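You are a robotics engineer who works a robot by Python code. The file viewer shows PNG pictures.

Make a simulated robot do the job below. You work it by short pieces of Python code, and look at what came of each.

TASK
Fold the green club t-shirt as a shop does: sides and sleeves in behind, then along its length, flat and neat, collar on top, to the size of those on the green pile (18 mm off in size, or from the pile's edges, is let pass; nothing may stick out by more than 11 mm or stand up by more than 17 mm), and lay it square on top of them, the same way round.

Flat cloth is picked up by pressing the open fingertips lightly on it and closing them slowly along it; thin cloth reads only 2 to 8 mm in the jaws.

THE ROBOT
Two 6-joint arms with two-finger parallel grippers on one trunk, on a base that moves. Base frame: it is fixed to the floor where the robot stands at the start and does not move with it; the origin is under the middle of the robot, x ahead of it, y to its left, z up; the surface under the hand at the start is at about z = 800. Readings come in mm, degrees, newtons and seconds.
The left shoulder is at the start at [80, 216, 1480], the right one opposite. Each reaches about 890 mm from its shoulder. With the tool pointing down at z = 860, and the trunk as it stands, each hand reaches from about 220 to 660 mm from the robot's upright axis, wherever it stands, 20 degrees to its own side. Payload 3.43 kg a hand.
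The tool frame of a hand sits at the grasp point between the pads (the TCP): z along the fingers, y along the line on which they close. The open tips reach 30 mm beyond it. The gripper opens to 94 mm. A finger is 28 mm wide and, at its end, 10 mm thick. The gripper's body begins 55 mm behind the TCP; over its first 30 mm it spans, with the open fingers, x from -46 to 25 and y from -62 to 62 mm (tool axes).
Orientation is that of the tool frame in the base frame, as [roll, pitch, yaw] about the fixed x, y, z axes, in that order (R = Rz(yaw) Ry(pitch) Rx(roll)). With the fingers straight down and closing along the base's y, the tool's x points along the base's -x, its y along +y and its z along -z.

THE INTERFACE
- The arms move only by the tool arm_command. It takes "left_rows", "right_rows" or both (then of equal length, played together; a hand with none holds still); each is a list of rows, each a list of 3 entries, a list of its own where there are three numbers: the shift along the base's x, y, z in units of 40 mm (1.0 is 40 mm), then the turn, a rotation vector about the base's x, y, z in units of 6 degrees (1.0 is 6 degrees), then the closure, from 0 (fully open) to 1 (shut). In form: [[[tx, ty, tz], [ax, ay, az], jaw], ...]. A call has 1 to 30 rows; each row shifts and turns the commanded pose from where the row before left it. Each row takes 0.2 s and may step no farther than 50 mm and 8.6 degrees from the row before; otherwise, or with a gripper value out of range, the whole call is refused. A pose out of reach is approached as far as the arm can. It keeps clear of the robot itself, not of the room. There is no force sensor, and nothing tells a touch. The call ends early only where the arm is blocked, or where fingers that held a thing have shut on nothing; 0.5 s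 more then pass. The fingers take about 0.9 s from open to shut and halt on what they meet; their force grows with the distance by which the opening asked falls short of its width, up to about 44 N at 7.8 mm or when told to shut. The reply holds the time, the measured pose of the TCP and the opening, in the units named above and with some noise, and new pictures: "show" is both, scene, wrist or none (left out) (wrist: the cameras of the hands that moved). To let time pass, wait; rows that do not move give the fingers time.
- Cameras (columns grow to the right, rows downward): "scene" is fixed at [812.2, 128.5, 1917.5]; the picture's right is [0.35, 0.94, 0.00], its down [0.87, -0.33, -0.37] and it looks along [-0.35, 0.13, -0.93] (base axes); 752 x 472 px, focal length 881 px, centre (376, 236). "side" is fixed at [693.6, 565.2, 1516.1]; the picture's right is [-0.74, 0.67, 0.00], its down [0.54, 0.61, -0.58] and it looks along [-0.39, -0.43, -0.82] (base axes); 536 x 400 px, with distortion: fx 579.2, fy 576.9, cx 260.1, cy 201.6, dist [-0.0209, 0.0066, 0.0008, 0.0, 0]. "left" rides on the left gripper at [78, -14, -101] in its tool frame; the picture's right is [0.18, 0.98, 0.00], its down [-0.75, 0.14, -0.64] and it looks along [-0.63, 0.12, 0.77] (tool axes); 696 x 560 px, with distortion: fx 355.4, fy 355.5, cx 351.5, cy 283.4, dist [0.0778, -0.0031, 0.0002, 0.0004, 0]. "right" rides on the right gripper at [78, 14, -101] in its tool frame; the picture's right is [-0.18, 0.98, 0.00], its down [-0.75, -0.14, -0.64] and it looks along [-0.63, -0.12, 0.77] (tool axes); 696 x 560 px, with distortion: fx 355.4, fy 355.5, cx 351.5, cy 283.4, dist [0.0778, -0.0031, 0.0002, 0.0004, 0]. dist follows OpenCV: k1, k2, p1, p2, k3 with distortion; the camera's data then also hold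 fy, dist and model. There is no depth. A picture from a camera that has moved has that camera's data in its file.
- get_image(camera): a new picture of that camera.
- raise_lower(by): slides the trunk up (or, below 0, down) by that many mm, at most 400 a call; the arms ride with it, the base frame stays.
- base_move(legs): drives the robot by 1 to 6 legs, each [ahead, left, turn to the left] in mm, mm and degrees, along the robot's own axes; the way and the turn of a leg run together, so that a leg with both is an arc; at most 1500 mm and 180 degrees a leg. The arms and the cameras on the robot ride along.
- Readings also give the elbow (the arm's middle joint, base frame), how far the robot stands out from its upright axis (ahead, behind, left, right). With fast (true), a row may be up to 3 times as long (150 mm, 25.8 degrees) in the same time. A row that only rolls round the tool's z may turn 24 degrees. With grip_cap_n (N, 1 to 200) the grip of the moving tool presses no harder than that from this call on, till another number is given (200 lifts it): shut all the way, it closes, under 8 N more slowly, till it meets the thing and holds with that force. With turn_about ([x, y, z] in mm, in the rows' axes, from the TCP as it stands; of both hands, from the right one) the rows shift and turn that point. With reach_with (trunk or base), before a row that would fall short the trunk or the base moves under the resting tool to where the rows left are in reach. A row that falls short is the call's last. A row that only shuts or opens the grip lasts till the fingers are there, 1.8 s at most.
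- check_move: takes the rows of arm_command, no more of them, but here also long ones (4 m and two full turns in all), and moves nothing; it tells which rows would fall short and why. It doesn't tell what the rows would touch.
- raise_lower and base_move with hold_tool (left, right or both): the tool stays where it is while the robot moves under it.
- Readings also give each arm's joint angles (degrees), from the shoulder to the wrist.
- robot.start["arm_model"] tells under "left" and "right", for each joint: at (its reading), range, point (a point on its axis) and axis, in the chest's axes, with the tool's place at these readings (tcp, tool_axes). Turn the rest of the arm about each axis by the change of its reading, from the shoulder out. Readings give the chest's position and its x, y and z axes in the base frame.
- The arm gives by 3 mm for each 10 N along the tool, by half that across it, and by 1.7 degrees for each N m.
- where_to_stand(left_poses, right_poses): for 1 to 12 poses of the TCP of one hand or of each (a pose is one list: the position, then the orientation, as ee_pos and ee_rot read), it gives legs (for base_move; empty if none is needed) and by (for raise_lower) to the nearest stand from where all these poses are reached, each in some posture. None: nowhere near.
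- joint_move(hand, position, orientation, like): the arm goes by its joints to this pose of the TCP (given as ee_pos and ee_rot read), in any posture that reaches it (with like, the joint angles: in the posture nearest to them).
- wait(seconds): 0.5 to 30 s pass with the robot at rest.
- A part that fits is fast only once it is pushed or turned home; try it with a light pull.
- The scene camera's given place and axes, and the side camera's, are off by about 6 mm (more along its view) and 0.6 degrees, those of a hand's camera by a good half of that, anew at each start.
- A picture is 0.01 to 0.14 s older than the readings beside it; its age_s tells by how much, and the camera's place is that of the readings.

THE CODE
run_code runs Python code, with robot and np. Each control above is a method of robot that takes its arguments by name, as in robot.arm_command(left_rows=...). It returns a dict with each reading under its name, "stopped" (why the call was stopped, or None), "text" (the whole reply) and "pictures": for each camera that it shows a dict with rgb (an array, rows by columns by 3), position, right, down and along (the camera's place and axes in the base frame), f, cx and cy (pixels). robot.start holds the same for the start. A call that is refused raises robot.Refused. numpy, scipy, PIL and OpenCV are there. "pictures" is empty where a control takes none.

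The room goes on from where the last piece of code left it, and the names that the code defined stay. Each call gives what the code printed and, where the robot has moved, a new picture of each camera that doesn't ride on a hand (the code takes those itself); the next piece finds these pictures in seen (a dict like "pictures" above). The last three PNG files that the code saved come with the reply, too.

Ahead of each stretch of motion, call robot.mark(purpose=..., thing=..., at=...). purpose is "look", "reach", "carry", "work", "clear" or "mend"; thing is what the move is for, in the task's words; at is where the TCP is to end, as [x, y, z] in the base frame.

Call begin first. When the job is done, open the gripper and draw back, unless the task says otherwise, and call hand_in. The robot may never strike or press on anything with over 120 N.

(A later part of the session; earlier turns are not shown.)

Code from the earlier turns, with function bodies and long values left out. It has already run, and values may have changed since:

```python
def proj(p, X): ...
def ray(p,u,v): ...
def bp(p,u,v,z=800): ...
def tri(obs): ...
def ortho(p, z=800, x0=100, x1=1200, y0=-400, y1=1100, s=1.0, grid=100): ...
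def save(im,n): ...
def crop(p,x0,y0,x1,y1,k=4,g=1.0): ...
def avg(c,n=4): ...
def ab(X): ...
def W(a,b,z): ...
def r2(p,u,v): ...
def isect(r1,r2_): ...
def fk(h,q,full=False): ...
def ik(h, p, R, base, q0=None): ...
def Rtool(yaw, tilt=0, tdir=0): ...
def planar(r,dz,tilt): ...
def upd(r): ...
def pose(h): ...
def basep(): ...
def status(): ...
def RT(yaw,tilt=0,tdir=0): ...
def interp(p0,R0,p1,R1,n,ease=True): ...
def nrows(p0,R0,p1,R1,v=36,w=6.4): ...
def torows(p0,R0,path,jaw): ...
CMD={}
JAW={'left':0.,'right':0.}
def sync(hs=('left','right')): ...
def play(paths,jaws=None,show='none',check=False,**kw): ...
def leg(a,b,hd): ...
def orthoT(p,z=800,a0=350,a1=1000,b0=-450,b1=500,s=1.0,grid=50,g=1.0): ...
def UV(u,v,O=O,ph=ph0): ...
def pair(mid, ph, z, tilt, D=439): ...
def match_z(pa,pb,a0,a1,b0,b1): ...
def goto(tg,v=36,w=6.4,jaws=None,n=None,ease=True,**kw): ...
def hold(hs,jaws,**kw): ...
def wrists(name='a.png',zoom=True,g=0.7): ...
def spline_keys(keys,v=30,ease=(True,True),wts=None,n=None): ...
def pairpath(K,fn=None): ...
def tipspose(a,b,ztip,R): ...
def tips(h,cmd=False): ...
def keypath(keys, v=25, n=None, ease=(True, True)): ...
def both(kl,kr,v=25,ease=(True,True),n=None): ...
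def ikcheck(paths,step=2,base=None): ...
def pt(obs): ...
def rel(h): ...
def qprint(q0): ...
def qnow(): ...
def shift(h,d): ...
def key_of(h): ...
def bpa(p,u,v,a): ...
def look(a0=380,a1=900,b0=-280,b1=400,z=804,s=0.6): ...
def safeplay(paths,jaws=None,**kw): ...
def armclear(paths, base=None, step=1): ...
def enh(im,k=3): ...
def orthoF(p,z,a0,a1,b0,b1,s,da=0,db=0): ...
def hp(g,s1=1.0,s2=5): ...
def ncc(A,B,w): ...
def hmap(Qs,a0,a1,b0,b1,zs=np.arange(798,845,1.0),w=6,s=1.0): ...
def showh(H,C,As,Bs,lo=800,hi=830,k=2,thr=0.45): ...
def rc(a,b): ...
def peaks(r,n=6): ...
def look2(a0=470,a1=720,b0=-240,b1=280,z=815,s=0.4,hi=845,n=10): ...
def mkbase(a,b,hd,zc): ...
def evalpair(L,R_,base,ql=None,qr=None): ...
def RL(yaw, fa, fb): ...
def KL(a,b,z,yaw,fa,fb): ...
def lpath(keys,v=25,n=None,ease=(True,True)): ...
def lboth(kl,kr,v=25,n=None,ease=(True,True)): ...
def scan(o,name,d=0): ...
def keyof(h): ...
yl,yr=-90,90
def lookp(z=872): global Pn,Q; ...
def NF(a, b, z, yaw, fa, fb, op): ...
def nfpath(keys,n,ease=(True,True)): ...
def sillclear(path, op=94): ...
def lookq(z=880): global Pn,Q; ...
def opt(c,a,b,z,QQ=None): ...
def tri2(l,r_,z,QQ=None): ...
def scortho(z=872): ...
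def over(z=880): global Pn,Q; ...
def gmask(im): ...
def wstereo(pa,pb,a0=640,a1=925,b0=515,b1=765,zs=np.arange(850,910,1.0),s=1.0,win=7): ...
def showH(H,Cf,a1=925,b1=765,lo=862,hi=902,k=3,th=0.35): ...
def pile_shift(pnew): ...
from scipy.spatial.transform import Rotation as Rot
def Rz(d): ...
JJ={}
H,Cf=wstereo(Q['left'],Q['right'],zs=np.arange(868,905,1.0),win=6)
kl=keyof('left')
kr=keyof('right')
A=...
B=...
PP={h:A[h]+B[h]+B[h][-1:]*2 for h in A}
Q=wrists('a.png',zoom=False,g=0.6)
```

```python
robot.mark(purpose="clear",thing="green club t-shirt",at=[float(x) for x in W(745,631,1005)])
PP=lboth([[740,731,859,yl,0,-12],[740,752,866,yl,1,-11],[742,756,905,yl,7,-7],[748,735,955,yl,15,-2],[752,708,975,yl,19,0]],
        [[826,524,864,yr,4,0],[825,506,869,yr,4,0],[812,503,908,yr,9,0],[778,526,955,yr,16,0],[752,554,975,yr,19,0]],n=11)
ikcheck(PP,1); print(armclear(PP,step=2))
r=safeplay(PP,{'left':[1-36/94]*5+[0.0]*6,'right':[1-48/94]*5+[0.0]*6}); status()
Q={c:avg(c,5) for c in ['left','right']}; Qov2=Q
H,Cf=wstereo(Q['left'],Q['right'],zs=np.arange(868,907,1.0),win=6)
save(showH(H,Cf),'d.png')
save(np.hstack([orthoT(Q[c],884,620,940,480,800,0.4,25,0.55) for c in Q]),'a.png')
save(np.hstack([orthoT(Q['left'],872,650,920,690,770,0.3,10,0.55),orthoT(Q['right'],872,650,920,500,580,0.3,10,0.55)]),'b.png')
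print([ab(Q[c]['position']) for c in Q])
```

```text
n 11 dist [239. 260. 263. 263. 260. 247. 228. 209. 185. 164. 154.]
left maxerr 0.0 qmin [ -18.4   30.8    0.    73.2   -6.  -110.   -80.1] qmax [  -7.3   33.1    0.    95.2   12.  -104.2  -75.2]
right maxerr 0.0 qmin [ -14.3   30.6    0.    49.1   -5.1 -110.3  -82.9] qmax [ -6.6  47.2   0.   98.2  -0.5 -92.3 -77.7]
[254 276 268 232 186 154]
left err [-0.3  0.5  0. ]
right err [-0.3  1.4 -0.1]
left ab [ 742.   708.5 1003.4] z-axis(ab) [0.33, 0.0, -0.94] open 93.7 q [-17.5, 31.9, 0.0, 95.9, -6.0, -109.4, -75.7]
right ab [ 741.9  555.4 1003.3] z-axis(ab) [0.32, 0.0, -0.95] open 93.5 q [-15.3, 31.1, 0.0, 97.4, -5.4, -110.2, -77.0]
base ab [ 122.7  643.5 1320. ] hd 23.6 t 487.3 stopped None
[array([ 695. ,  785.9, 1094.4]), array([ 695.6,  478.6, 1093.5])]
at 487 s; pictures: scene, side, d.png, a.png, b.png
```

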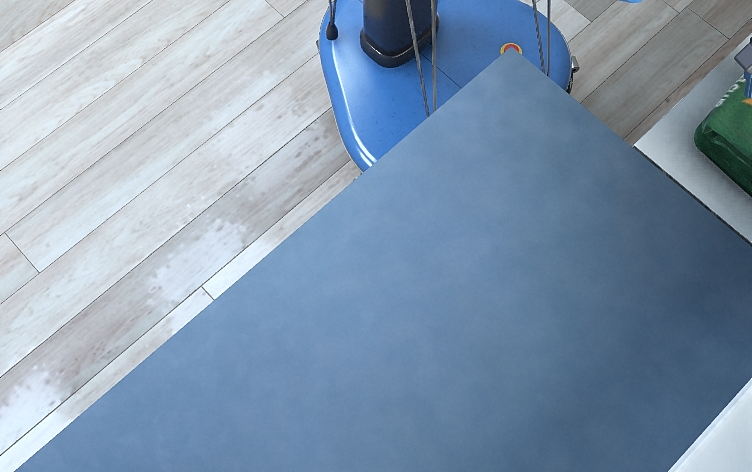

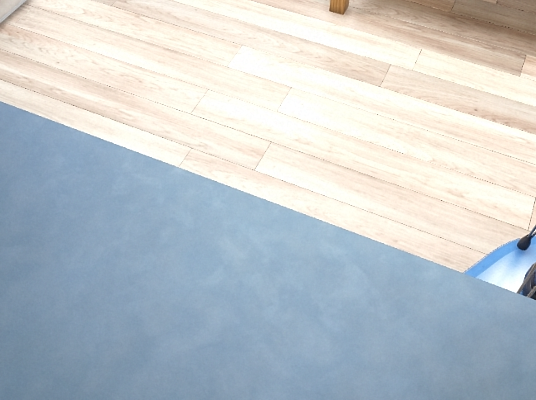

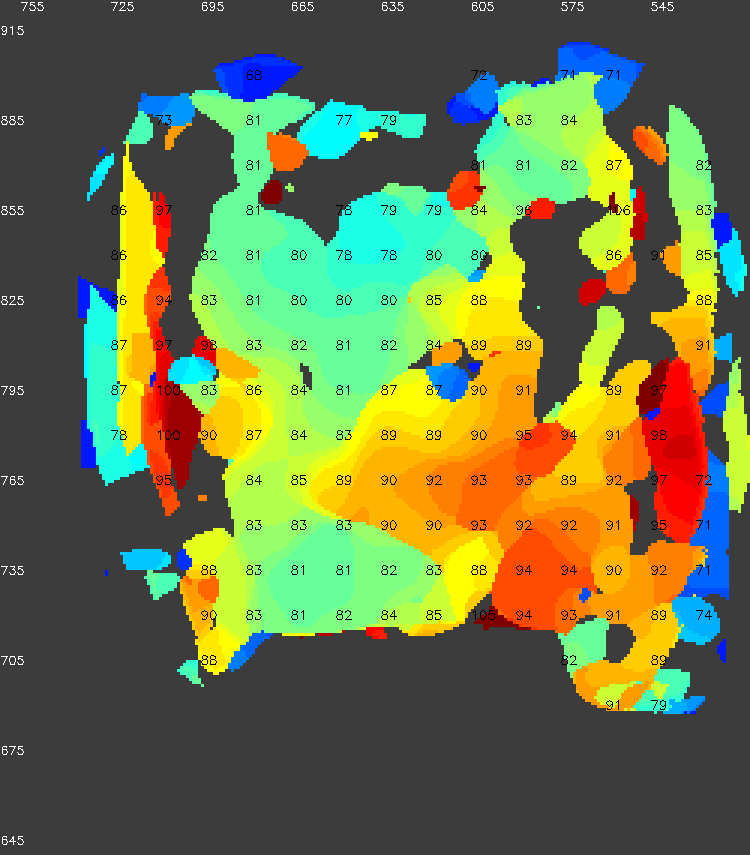

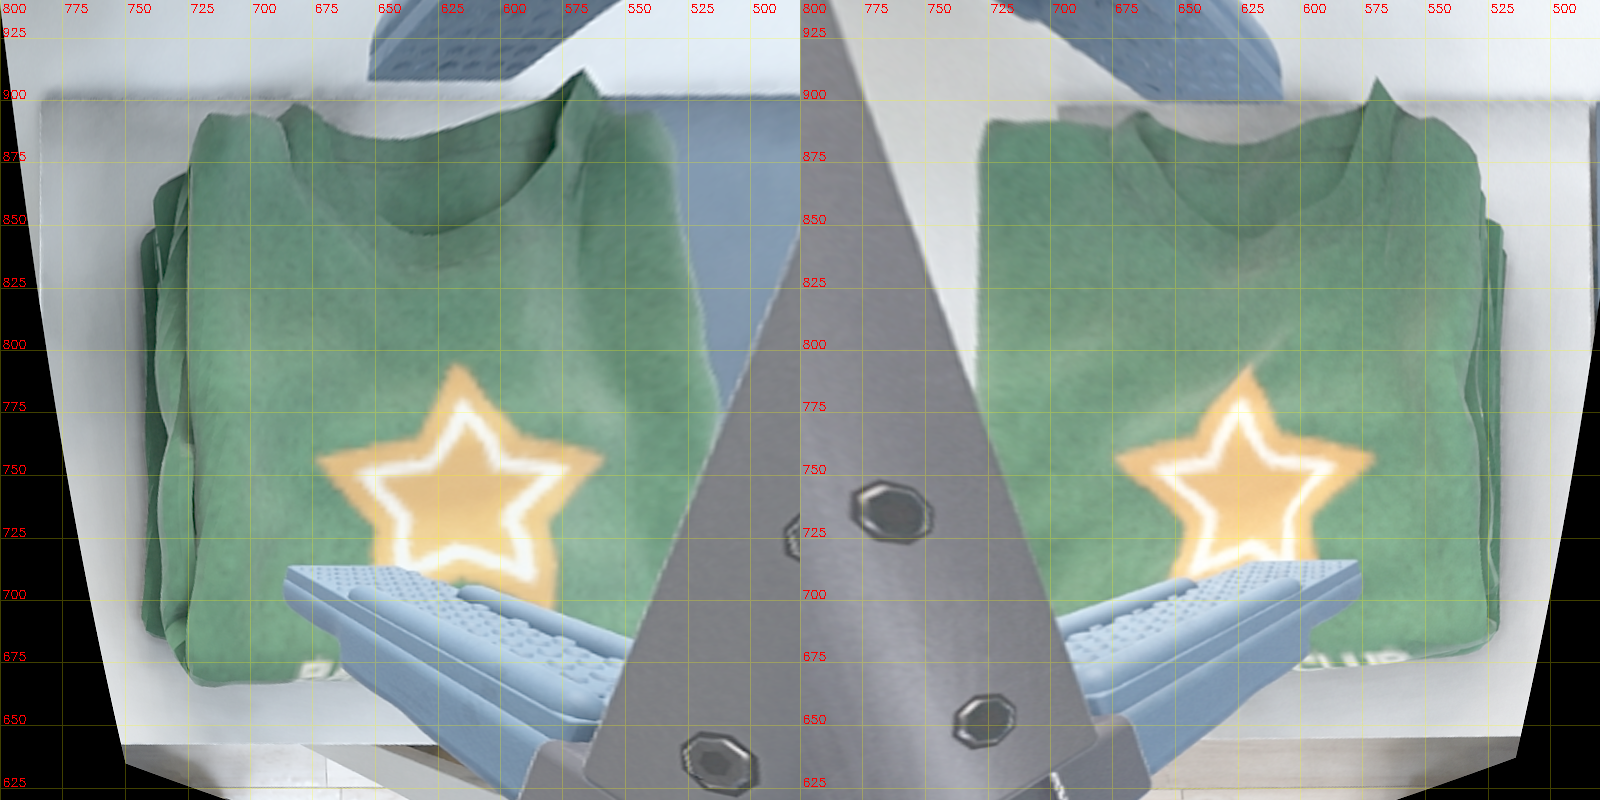

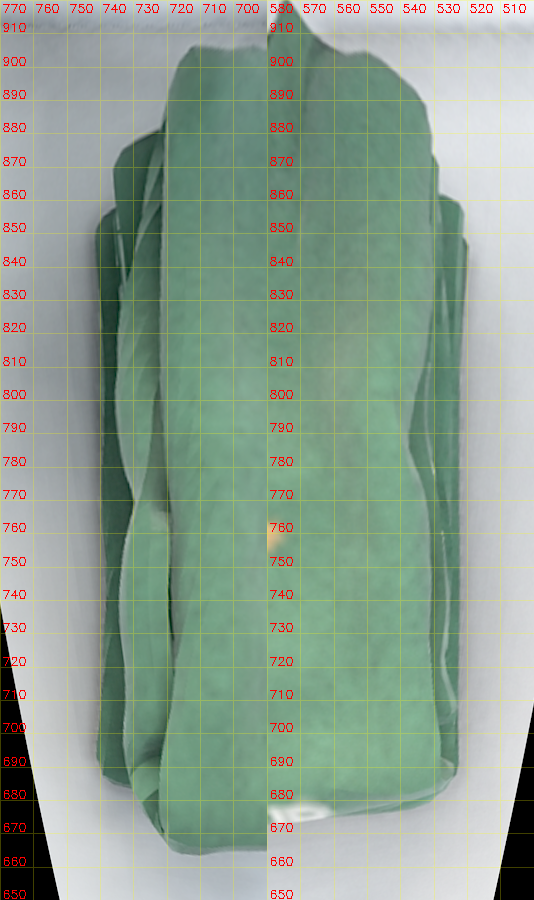

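```python
robot.mark(purpose="work",thing="green club t-shirt: pat it flat",at=[float(x) for x in W(772,553,904)])
kr=keyof('right')
P1_=lpath([kr,[768,553,935,yr,7,0],[773,553,903,yr,1,0],[773,553,874,yr,0,0]],n=9)
P2_=lpath([[773,553,874,yr,0,0],[773,554,900,yr,0,0],[760,573,914,yr,1,0],[748,592,901,yr,0,0],[748,593,875,yr,0,0]],n=10)
P3_=lpath([[748,593,875,yr,0,0],[748,592,905,yr,2,0],[750,572,950,yr,12,0],[752,554,975,yr,19,0]],n=7)
PP={'right':P1_+P1_[-1:]*2+P2_+P2_[-1:]*2+P3_}
ikcheck(PP,1); print(len(PP['right']),armclear(PP,step=2))
n=len(PP['right'])
r=safeplay(PP,{'right':[1-30/94]*(n-4)+[0.0]*4}); status()
def final_look():
    global Q,H,Cf
    Q={c:avg(c,5) for c in ['left','right']}
    H,Cf=wstereo(Q['left'],Q['right'],zs=np.arange(868,907,1.0),win=6)
    save(showH(H,Cf),'d.png')
    save(np.hstack([orthoT(Q[c],884,620,940,480,800,0.4,25,0.55) for c in Q]),'a.png')
    save(np.hstack([orthoT(Q['left'],872,650,920,690,770,0.3,10,0.55),orthoT(Q['right'],872,650,920,500,580,0.3,10,0.55)]),'b.png')
    print([ab(Q[c]['position']) for c in Q])
final_look()
```

```text
right maxerr 0.0 qmin [ -16.3   30.6    0.    63.1   -5.1 -111.6  -77.7] qmax [ -11.7   41.5    0.    98.2   -0.  -103.8  -73.2]
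30 [154 156 159 162 163 163 162 153 127 118 117 117 117 131 150]
right err [-1.1  0.6 -0.5]
left ab [ 742.   708.5 1003.3] z-axis(ab) [0.33, 0.0, -0.94] open 93.7 q [-17.5, 31.9, 0.0, 95.8, -5.9, -109.4, -75.7]
right ab [ 741.2  554.6 1002.9] z-axis(ab) [0.33, 0.0, -0.95] open 93.9 q [-15.1, 30.8, 0.0, 97.7, -5.1, -110.1, -77.0]
base ab [ 122.7  643.5 1320. ] hd 23.6 t 493.6 stopped None
[array([ 695.1,  786. , 1094.3]), array([ 694.8,  477.4, 1092.8])]
at 494 s; pictures: scene, side, d.png, a.png, b.png
```

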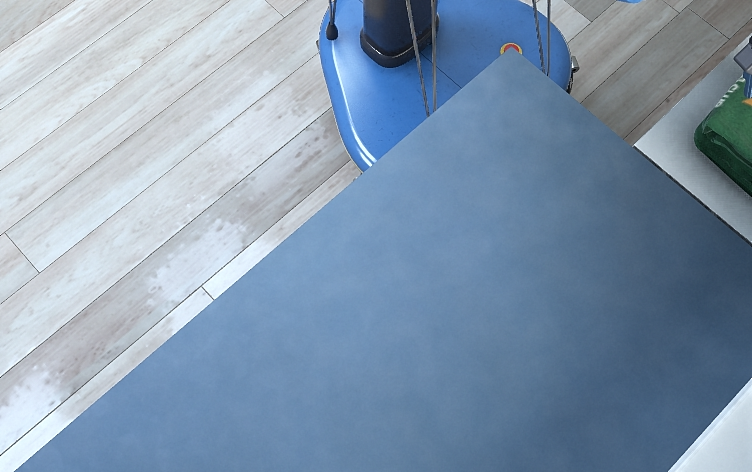

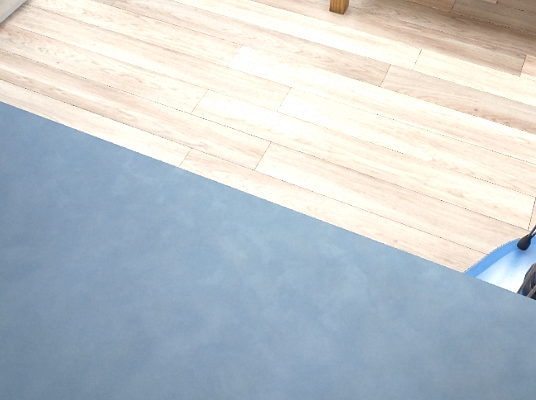

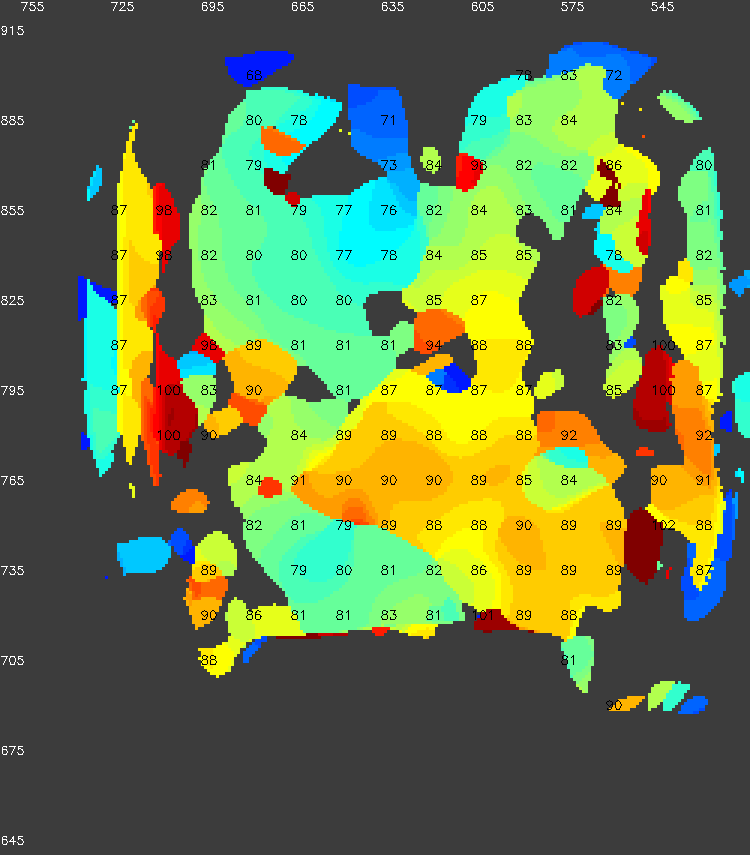

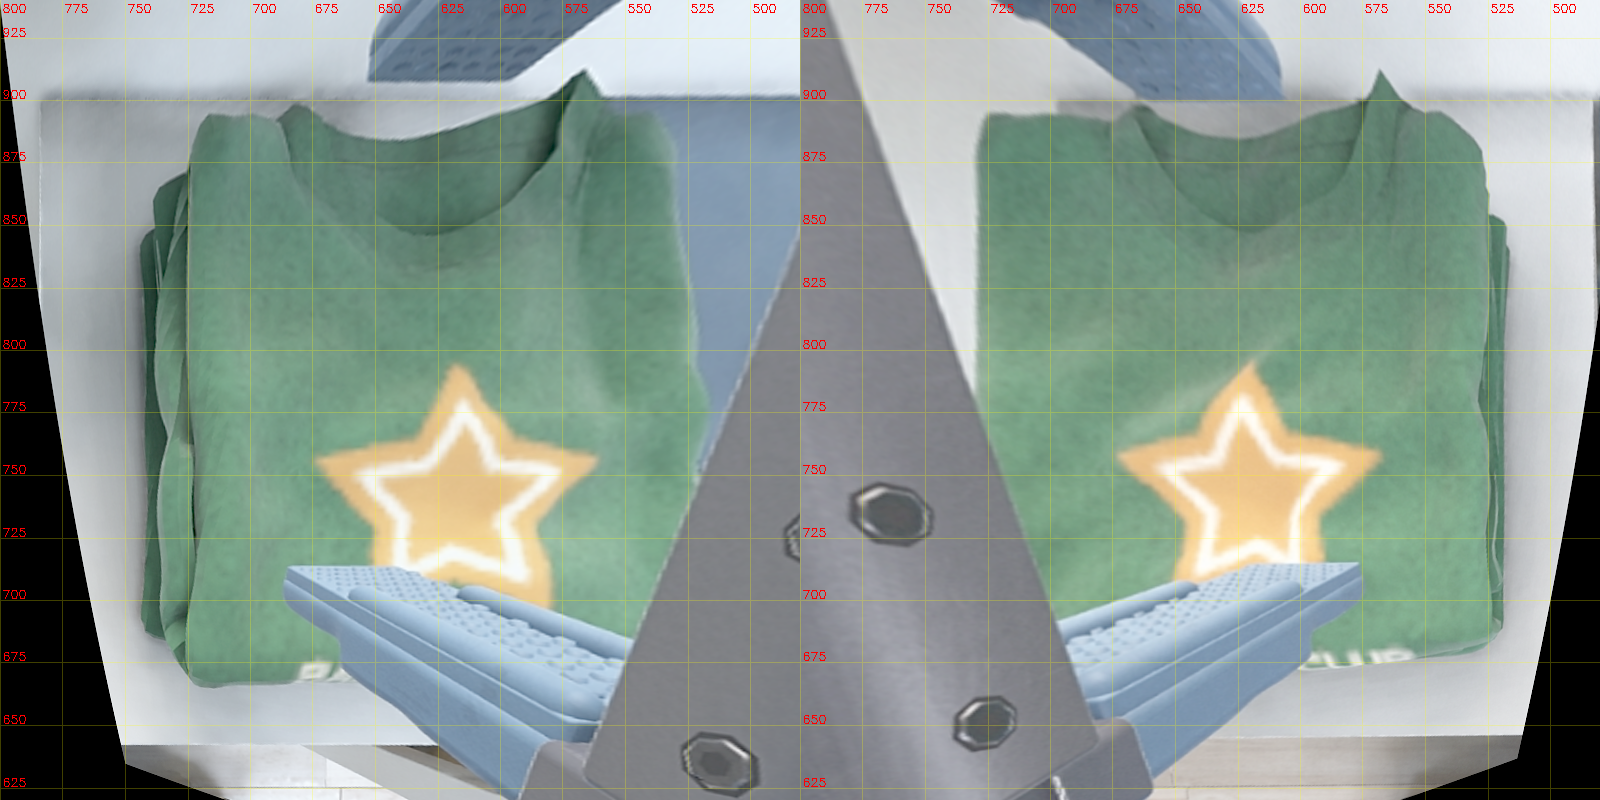

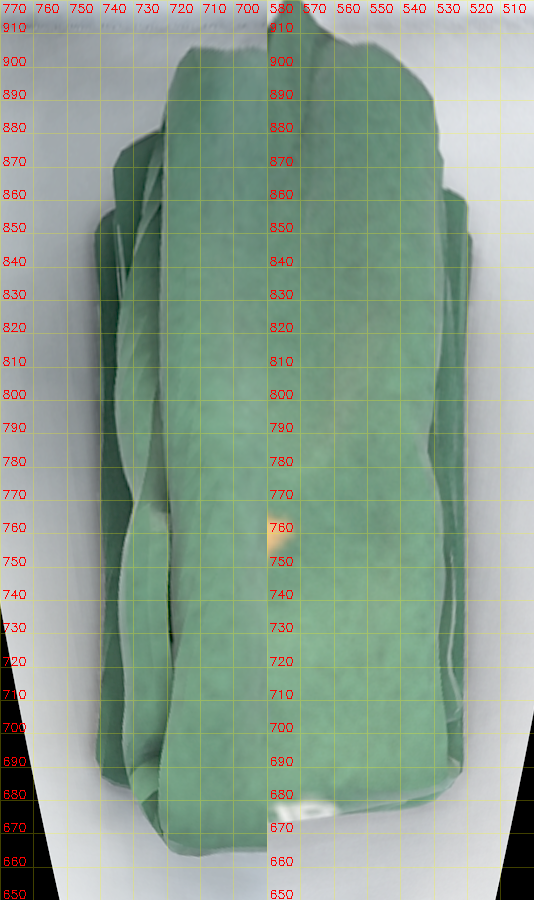

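```python
robot.mark(purpose="work",thing="green club t-shirt: pat its sides square",at=[float(x) for x in W(762,729,890)])
kl=keyof('left'); kr=keyof('right')
A=lboth([kl,[757,744,935,yl,9,-4],[761,762,887,yl,1,-8],[762,762,850,yl,0,-10]],
        [kr,[757,516,935,yr,9,0],[761,499,892,yr,1,0],[762,498,860,yr,0,0]],n=9)
B=lboth([[762,762,850,yl,0,-10],[762,749,851,yl,0,-10],[762,741,857,yl,0,-10],[762,732,859,yl,0,-10],[762,722,860,yl,0,-10]],
        [[762,498,860,yr,0,0],[762,507,860,yr,0,0],[762,511,860,yr,0,0],[762,514,861,yr,0,0],[762,517,861,yr,0,0]],n=10)
PP={h:A[h]+B[h]+B[h][-1:]*2 for h in A}
ikcheck(PP,1)
r=safeplay(PP,{h:[1-70/94]*len(PP[h]) for h in PP}); status()
Q=wrists('e.png',zoom=False,g=0.6)
robot.mark(purpose="clear",thing="green club t-shirt",at=[float(x) for x in W(742,631,1003)])
PP=lboth([[762,722,860,yl,0,-10],[762,748,866,yl,1,-10],[760,755,905,yl,7,-7],[755,735,955,yl,15,-2],[752,708,975,yl,19,0]],
        [[762,517,861,yr,0,0],[762,503,868,yr,1,0],[760,502,908,yr,7,0],[755,526,955,yr,15,0],[752,554,975,yr,19,0]],n=11)
r=safeplay(PP,{h:[1-70/94]*5+[0.0]*6 for h in PP}); status()
final_look()
```

```text
n 9 dist [165. 185. 210. 230. 248. 261. 264. 264. 264.]
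n 10 dist [261. 255. 247. 240. 234. 227. 220. 213. 208. 205.]
left maxerr 0.0 qmin [ -17.4   32.5    0.    64.7   -4.9 -110.2  -82.2] qmax [  -6.4   38.     0.    94.3   10.1 -100.5  -75.6]
right maxerr 0.0 qmin [ -13.5   30.9    0.    67.5   -4.6 -111.6  -82.9] qmax [  -6.4   36.9    0.    97.1   -0.  -104.4  -78.2]
left err [-0.5  0.7  0.5]
right err [-0.6  1.5  0.2]
left ab [761.5 727.9 890. ] z-axis(ab) [-0.0, -0.17, -0.98] open 69.5 q [-9.6, 37.8, 0.0, 65.2, 10.0, -101.4, -78.4]
right ab [761.4 518.5 891.2] z-axis(ab) [0.0, -0.0, -1.0] open 69.7 q [-9.2, 37.3, 0.0, 66.9, 0.0, -104.2, -80.3]
base ab [ 122.7  643.5 1320. ] hd 23.6 t 497.9 stopped None
n 11 dist [220. 243. 249. 252. 252. 243. 228. 209. 186. 165. 154.]
left err [-0.5  0.9 -0.3]
right err [-1.   1.2 -0.3]
left ab [ 741.7  708.9 1003.1] z-axis(ab) [0.32, 0.0, -0.95] open 93.7 q [-17.5, 31.9, 0.0, 95.8, -5.8, -109.6, -75.8]
right ab [ 741.2  555.2 1003.1] z-axis(ab) [0.32, -0.0, -0.95] open 93.9 q [-15.3, 31.0, 0.0, 97.6, -5.4, -110.2, -77.0]
base ab [ 122.7  643.5 1320. ] hd 23.6 t 503.6 stopped None
[array([ 695.3,  786.5, 1094.3]), array([ 694.9,  478.5, 1093.4])]
at 504 s; pictures: scene, side, d.png, a.png, b.png
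```

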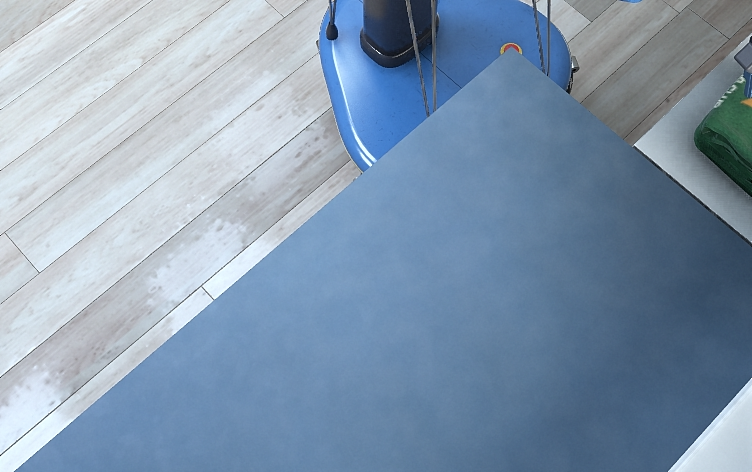

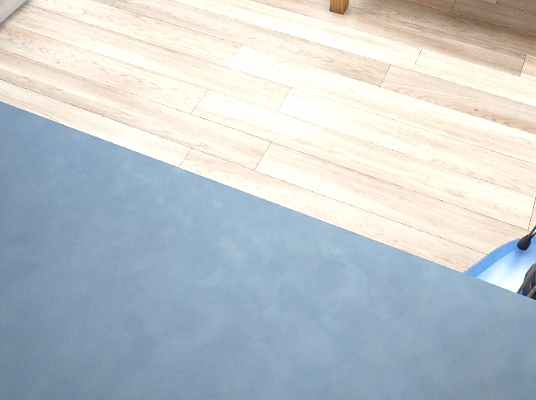

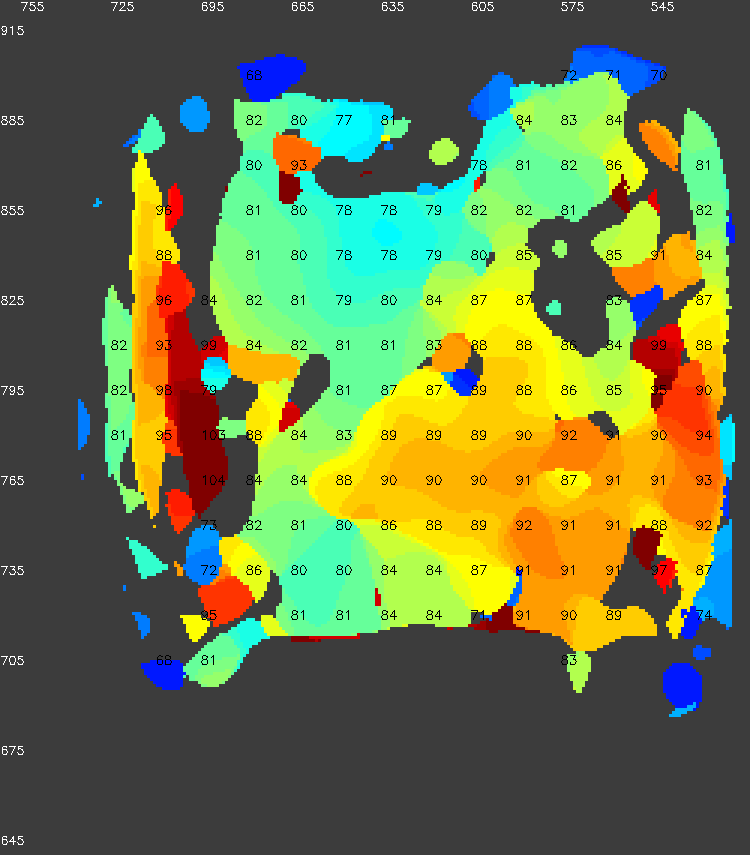

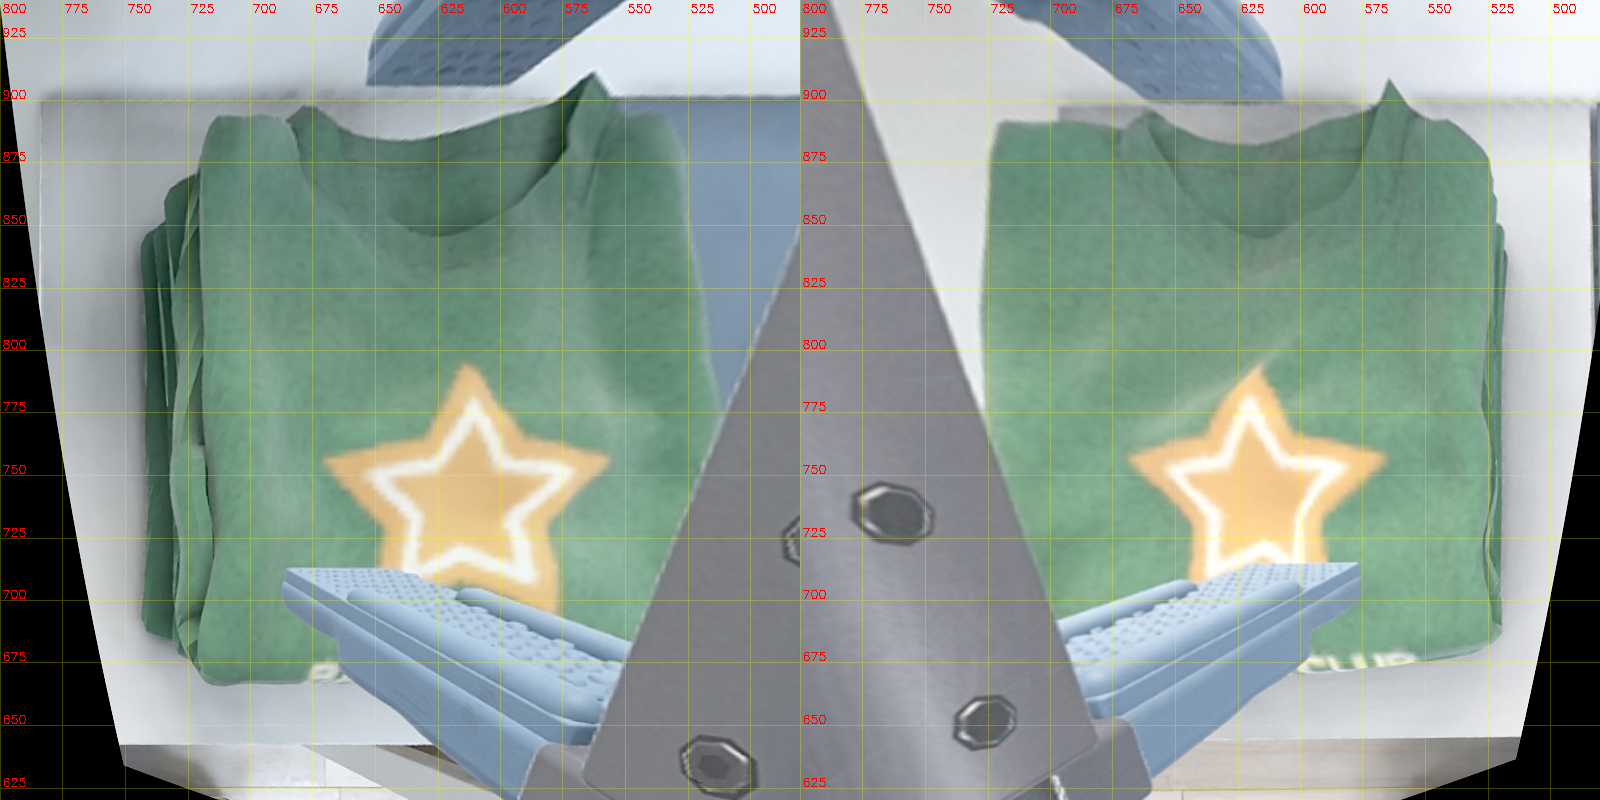

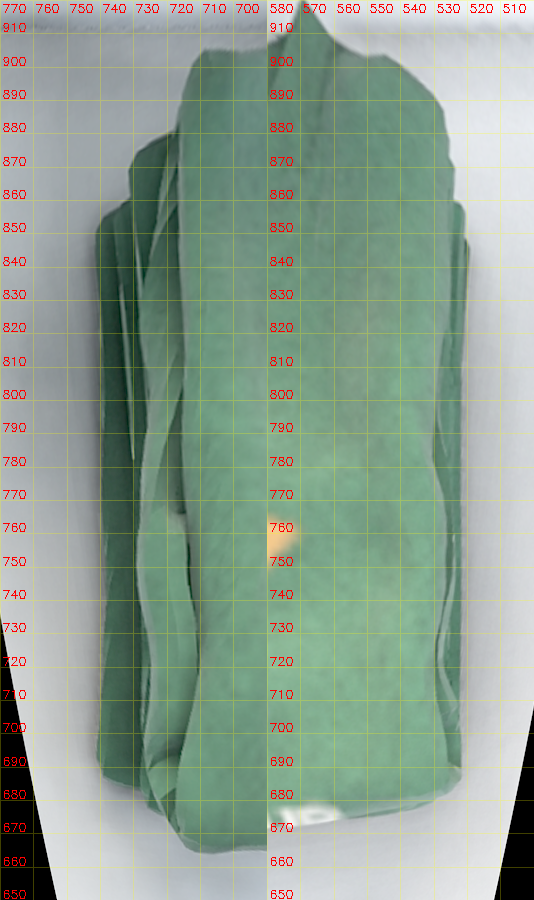

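```python
robot.mark(purpose="mend",thing="green club t-shirt: centre it on the pile",at=[float(x) for x in W(766,627,902)])
kl=keyof('left'); kr=keyof('right')
A=lboth([kl,[760,686,935,yl,8,0],[765,677,903,yl,1,0],[766,677,872.5,yl,0,0]],
        [kr,[760,558,935,yr,8,0],[765,561,903,yr,1,0],[766,561,872.5,yr,0,0]],n=10)
ikcheck(A,1); print(armclear(A,step=3))
r=safeplay(A,{h:[1-58/94]*len(A[h]) for h in A}); status()
Q=wrists('e.png',zoom=False,g=0.6)
```

```text
n 10 dist [151. 145. 138. 131. 125. 119. 116. 116. 116. 116.]
left maxerr 0.0 qmin [ -18.9   32.9    0.    57.7   -5.7 -109.5  -74.9] qmax [ -18.5   43.5    0.    93.6    0.  -101.1  -72. ]
right maxerr 0.0 qmin [ -14.2   31.1    0.    64.7   -4.8 -111.1  -77.6] qmax [ -12.6   39.8    0.    96.8   -0.  -104.4  -76.7]
[151 131 116 116]
left err [-0.8  1.3  0.9]
right err [-1.1  1.   1.3]
left ab [765.2 678.3 903.4] z-axis(ab) [0.0, 0.0, -1.0] open 57.6 q [-17.7, 43.0, 0.0, 58.7, 0.0, -101.7, -72.6]
right ab [764.9 562.  903.8] z-axis(ab) [0.0, -0.0, -1.0] open 57.8 q [-13.5, 40.1, 0.0, 64.0, -0.2, -104.0, -76.1]
base ab [ 122.7  643.5 1320.1] hd 23.6 t 506.0 stopped None
at 508 s; pictures: scene, side, e.png
```

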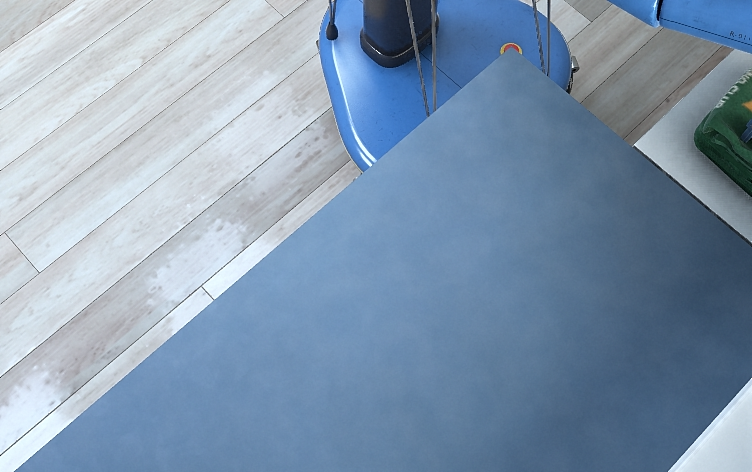

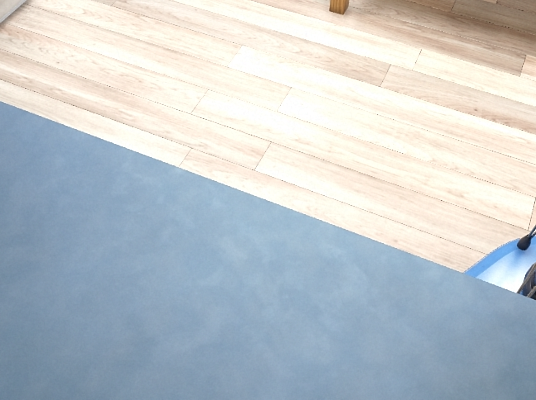

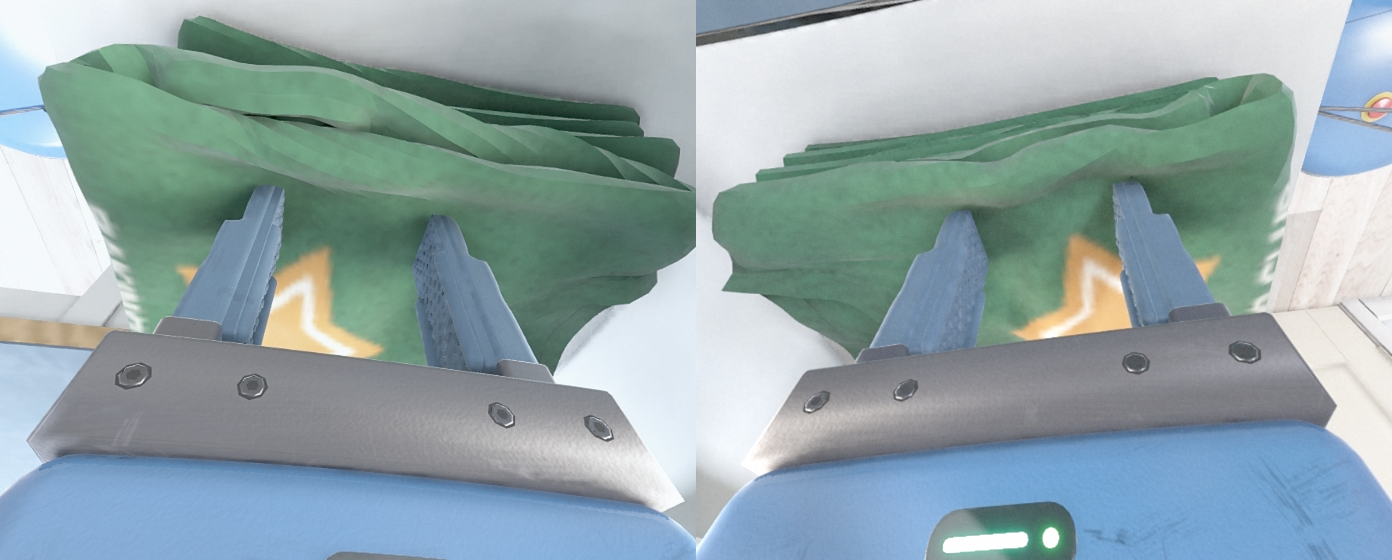

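```python
B=lboth([[766,677,872.5,yl,0,0],[766,685.5,872.5,yl,0,0]],[[766,561,872.5,yr,0,0],[766,569.5,872.5,yr,0,0]],n=6)
C_=lboth([[766,685.5,872.5,yl,0,0],[766,685.5,900,yl,1,0],[760,694,945,yl,11,0],[752,708,975,yl,19,0]],
         [[766,569.5,872.5,yr,0,0],[766,569.5,900,yr,1,0],[760,564,945,yr,11,0],[752,554,975,yr,19,0]],n=9)
PP={h:B[h]+B[h][-1:]+C_[h] for h in B}
r=safeplay(PP,{h:[1-58/94]*11+[0.0]*5 for h in PP}); status()
final_look()
```

```text
n 6 dist [116. 116. 116. 116. 116. 116.]
n 9 dist [116. 116. 116. 120. 126. 132. 142. 150. 154.]
left err [-0.3  0.7 -1. ]
right err [-0.5  1.2 -1. ]
left ab [ 741.9  708.7 1002.4] z-axis(ab) [0.32, -0.0, -0.95] open 93.7 q [-17.4, 31.9, 0.0, 95.7, -5.7, -109.5, -75.7]
right ab [ 741.8  555.2 1002.4] z-axis(ab) [0.32, 0.0, -0.95] open 93.9 q [-15.2, 31.0, 0.0, 97.4, -5.1, -110.1, -77.0]
base ab [ 122.7  643.5 1320. ] hd 23.6 t 512.2 stopped None
[array([ 695.5,  786.6, 1093.3]), array([ 695.8,  478. , 1092.5])]
at 512 s; pictures: scene, side, d.png, a.png, b.png
```

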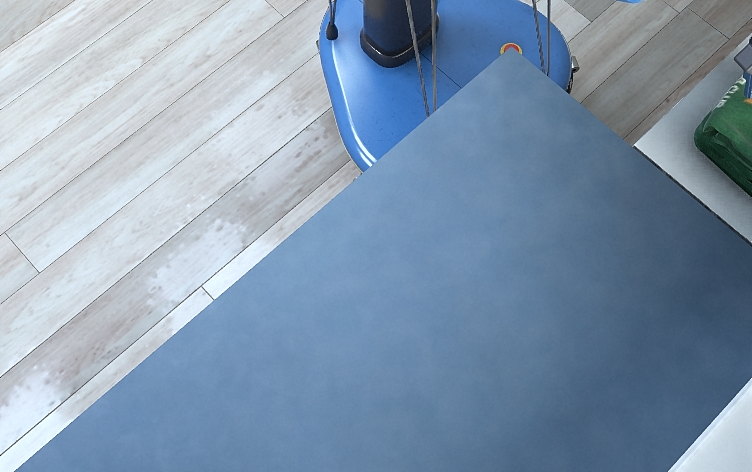

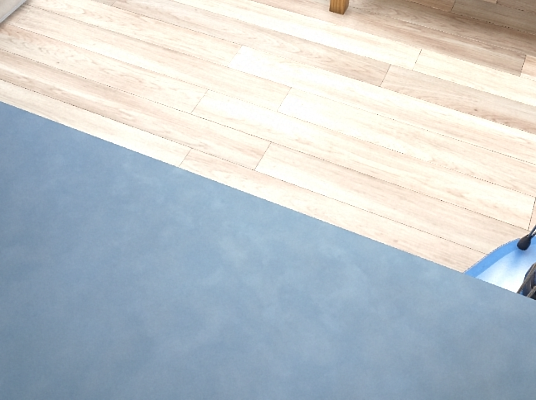

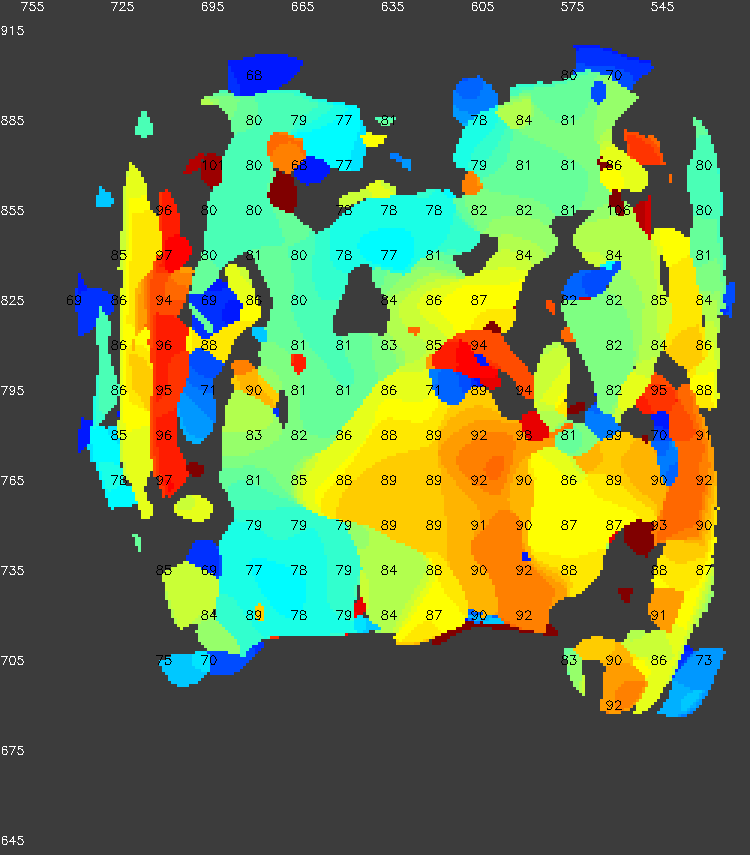

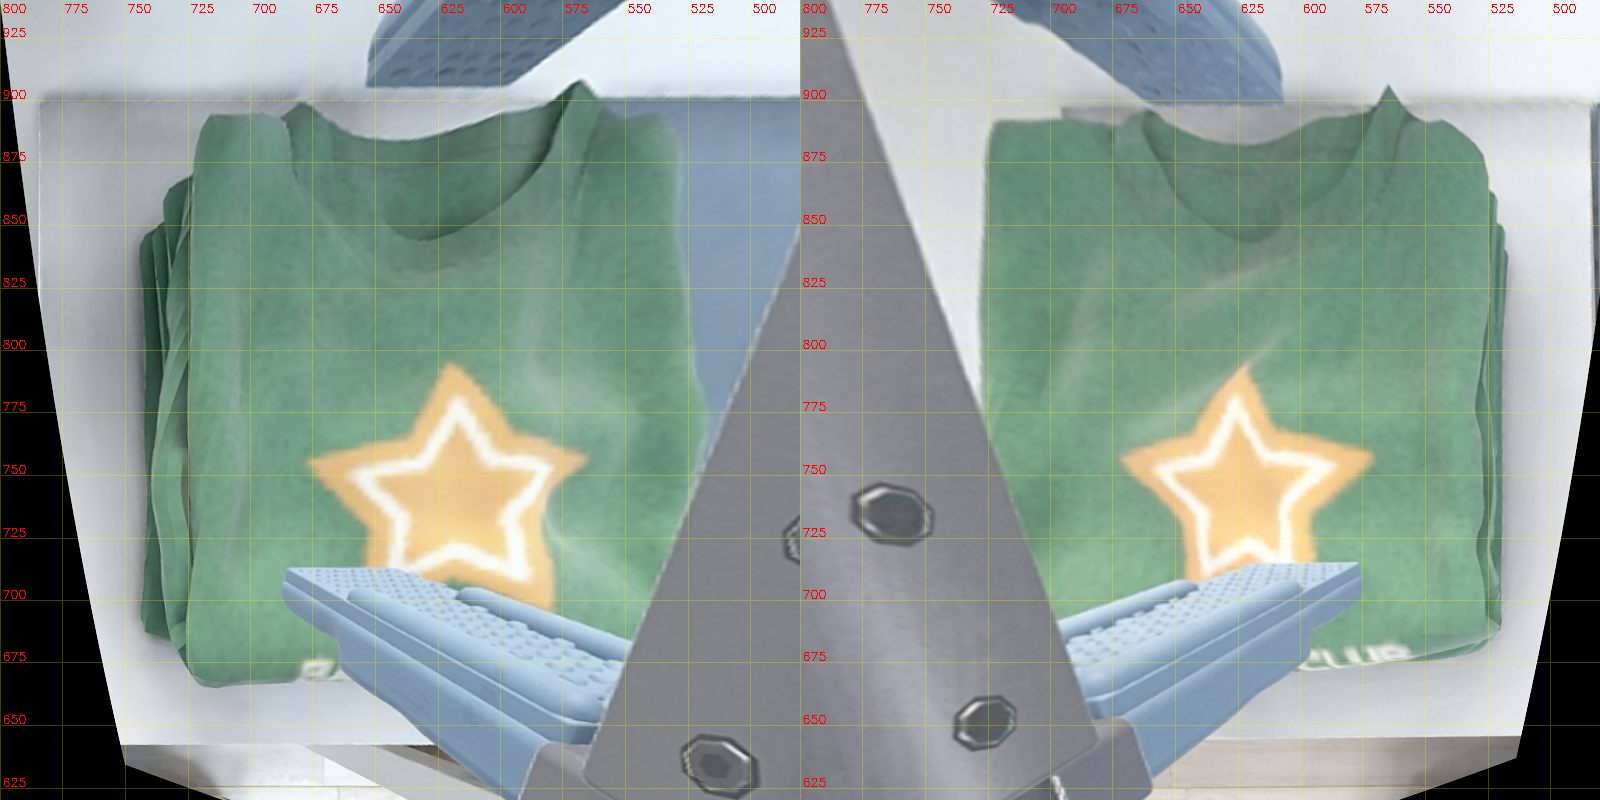

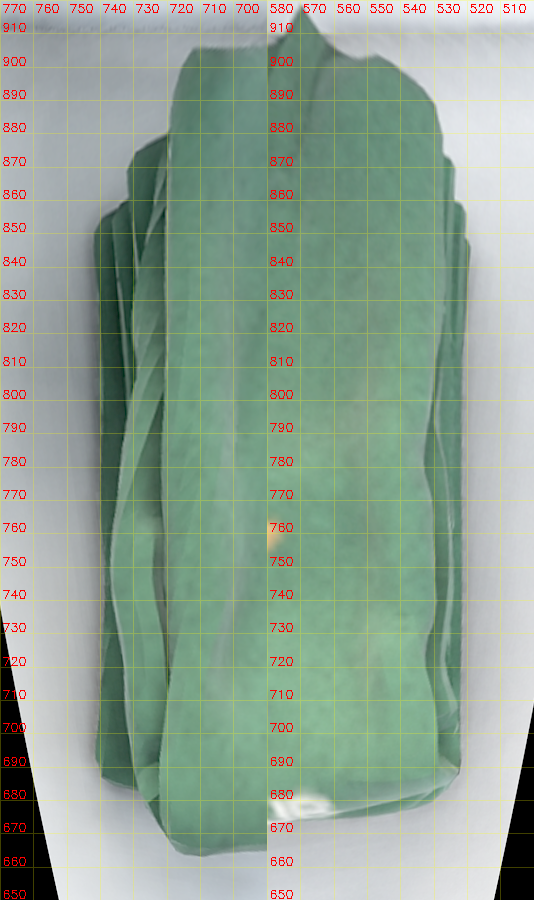

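```python
robot.mark(purpose="work",thing="green club t-shirt: pat its sides square",at=[float(x) for x in W(750,731,891)])
kl=keyof('left'); kr=keyof('right')
A=lboth([kl,[750,746,935,yl,9,-4],[750,763,890,yl,1,-8],[750,764,856,yl,0,-10]],
        [kr,[738,516,935,yr,10,0],[715,499,893,yr,3,0],[712,498,862,yr,1,0]],n=9)
B=lboth([[750,764,856,yl,0,-10],[750,753,858.5,yl,0,-10],[750,743,860,yl,0,-10],[750,733,861,yl,0,-10],[750,724,862,yl,0,-10]],
        [[712,498,862,yr,1,0],[712,506,862,yr,1,0],[712,511,862,yr,1,0],[712,516,862,yr,1,0],[712,520,862,yr,1,0]],n=10)
PP={h:A[h]+B[h]+B[h][-1:]*2 for h in A}
ikcheck(PP,1)
r=safeplay(PP,{'left':[1-32/94]*len(PP['left']),'right':[1-30/94]*len(PP['left'])}); status()
robot.mark(purpose="clear",thing="green club t-shirt",at=[float(x) for x in W(742,631,1003)])
PP=lboth([[750,724,862,yl,0,-10],[750,748,867,yl,1,-10],[751,755,905,yl,7,-7],[752,735,955,yl,15,-2],[752,708,975,yl,19,0]],
        [[712,520,862,yr,1,0],[713,504,868,yr,2,0],[722,502,908,yr,9,0],[740,526,955,yr,16,0],[752,554,975,yr,19,0]],n=11)
r=safeplay(PP,{h:[JAW[h]]*5+[0.0]*6 for h in PP}); status()
final_look()
```

```text
n 9 dist [165. 186. 212. 232. 250. 263. 268. 269. 269.]
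n 10 dist [266. 261. 253. 245. 238. 230. 223. 215. 210. 208.]
left maxerr 0.0 qmin [ -17.4   32.3    0.    69.1   -4.9 -110.8  -81.8] qmax [  -6.4   35.7    0.    94.6   10.2 -103.   -75.6]
right maxerr 0.0 qmin [ -13.5   27.2    0.    83.4   -4.6 -114.3  -82.2] qmax [  -7.2   30.6    0.    97.6   -0.2 -110.2  -78.1]
left err [-0.3  0.3 -0.8]
right err [-1.1  0.5 -0.3]
left ab [749.7 729.6 890.7] z-axis(ab) [-0.0, -0.18, -0.98] open 31.9 q [-9.6, 35.6, 0.0, 69.4, 10.3, -103.2, -78.2]
right ab [710.4 520.5 891.7] z-axis(ab) [0.02, -0.0, -1.0] open 29.4 q [-10.6, 28.0, 0.0, 83.1, -0.3, -109.9, -79.3]
base ab [ 122.7  643.5 1320. ] hd 23.6 t 516.5 stopped None
n 11 dist [223. 245. 252. 254. 254. 244. 228. 209. 186. 165. 154.]
left err [-0.3  0.8 -0.9]
right err [-1.2  1.5 -0.6]
left ab [ 742.   708.8 1002.5] z-axis(ab) [0.33, 0.0, -0.94] open 94.0 q [-17.5, 31.8, 0.0, 95.8, -5.8, -109.3, -75.8]
right ab [ 741.   555.5 1002.8] z-axis(ab) [0.33, -0.0, -0.94] open 94.0 q [-15.3, 30.8, 0.0, 97.7, -5.5, -110.1, -76.9]
base ab [ 122.7  643.5 1320. ] hd 23.6 t 519.8 stopped None
[array([ 695.3,  786.5, 1093.4]), array([ 694.4,  478.8, 1092.9])]
at 520 s; pictures: scene, side, d.png, a.png, b.png
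```

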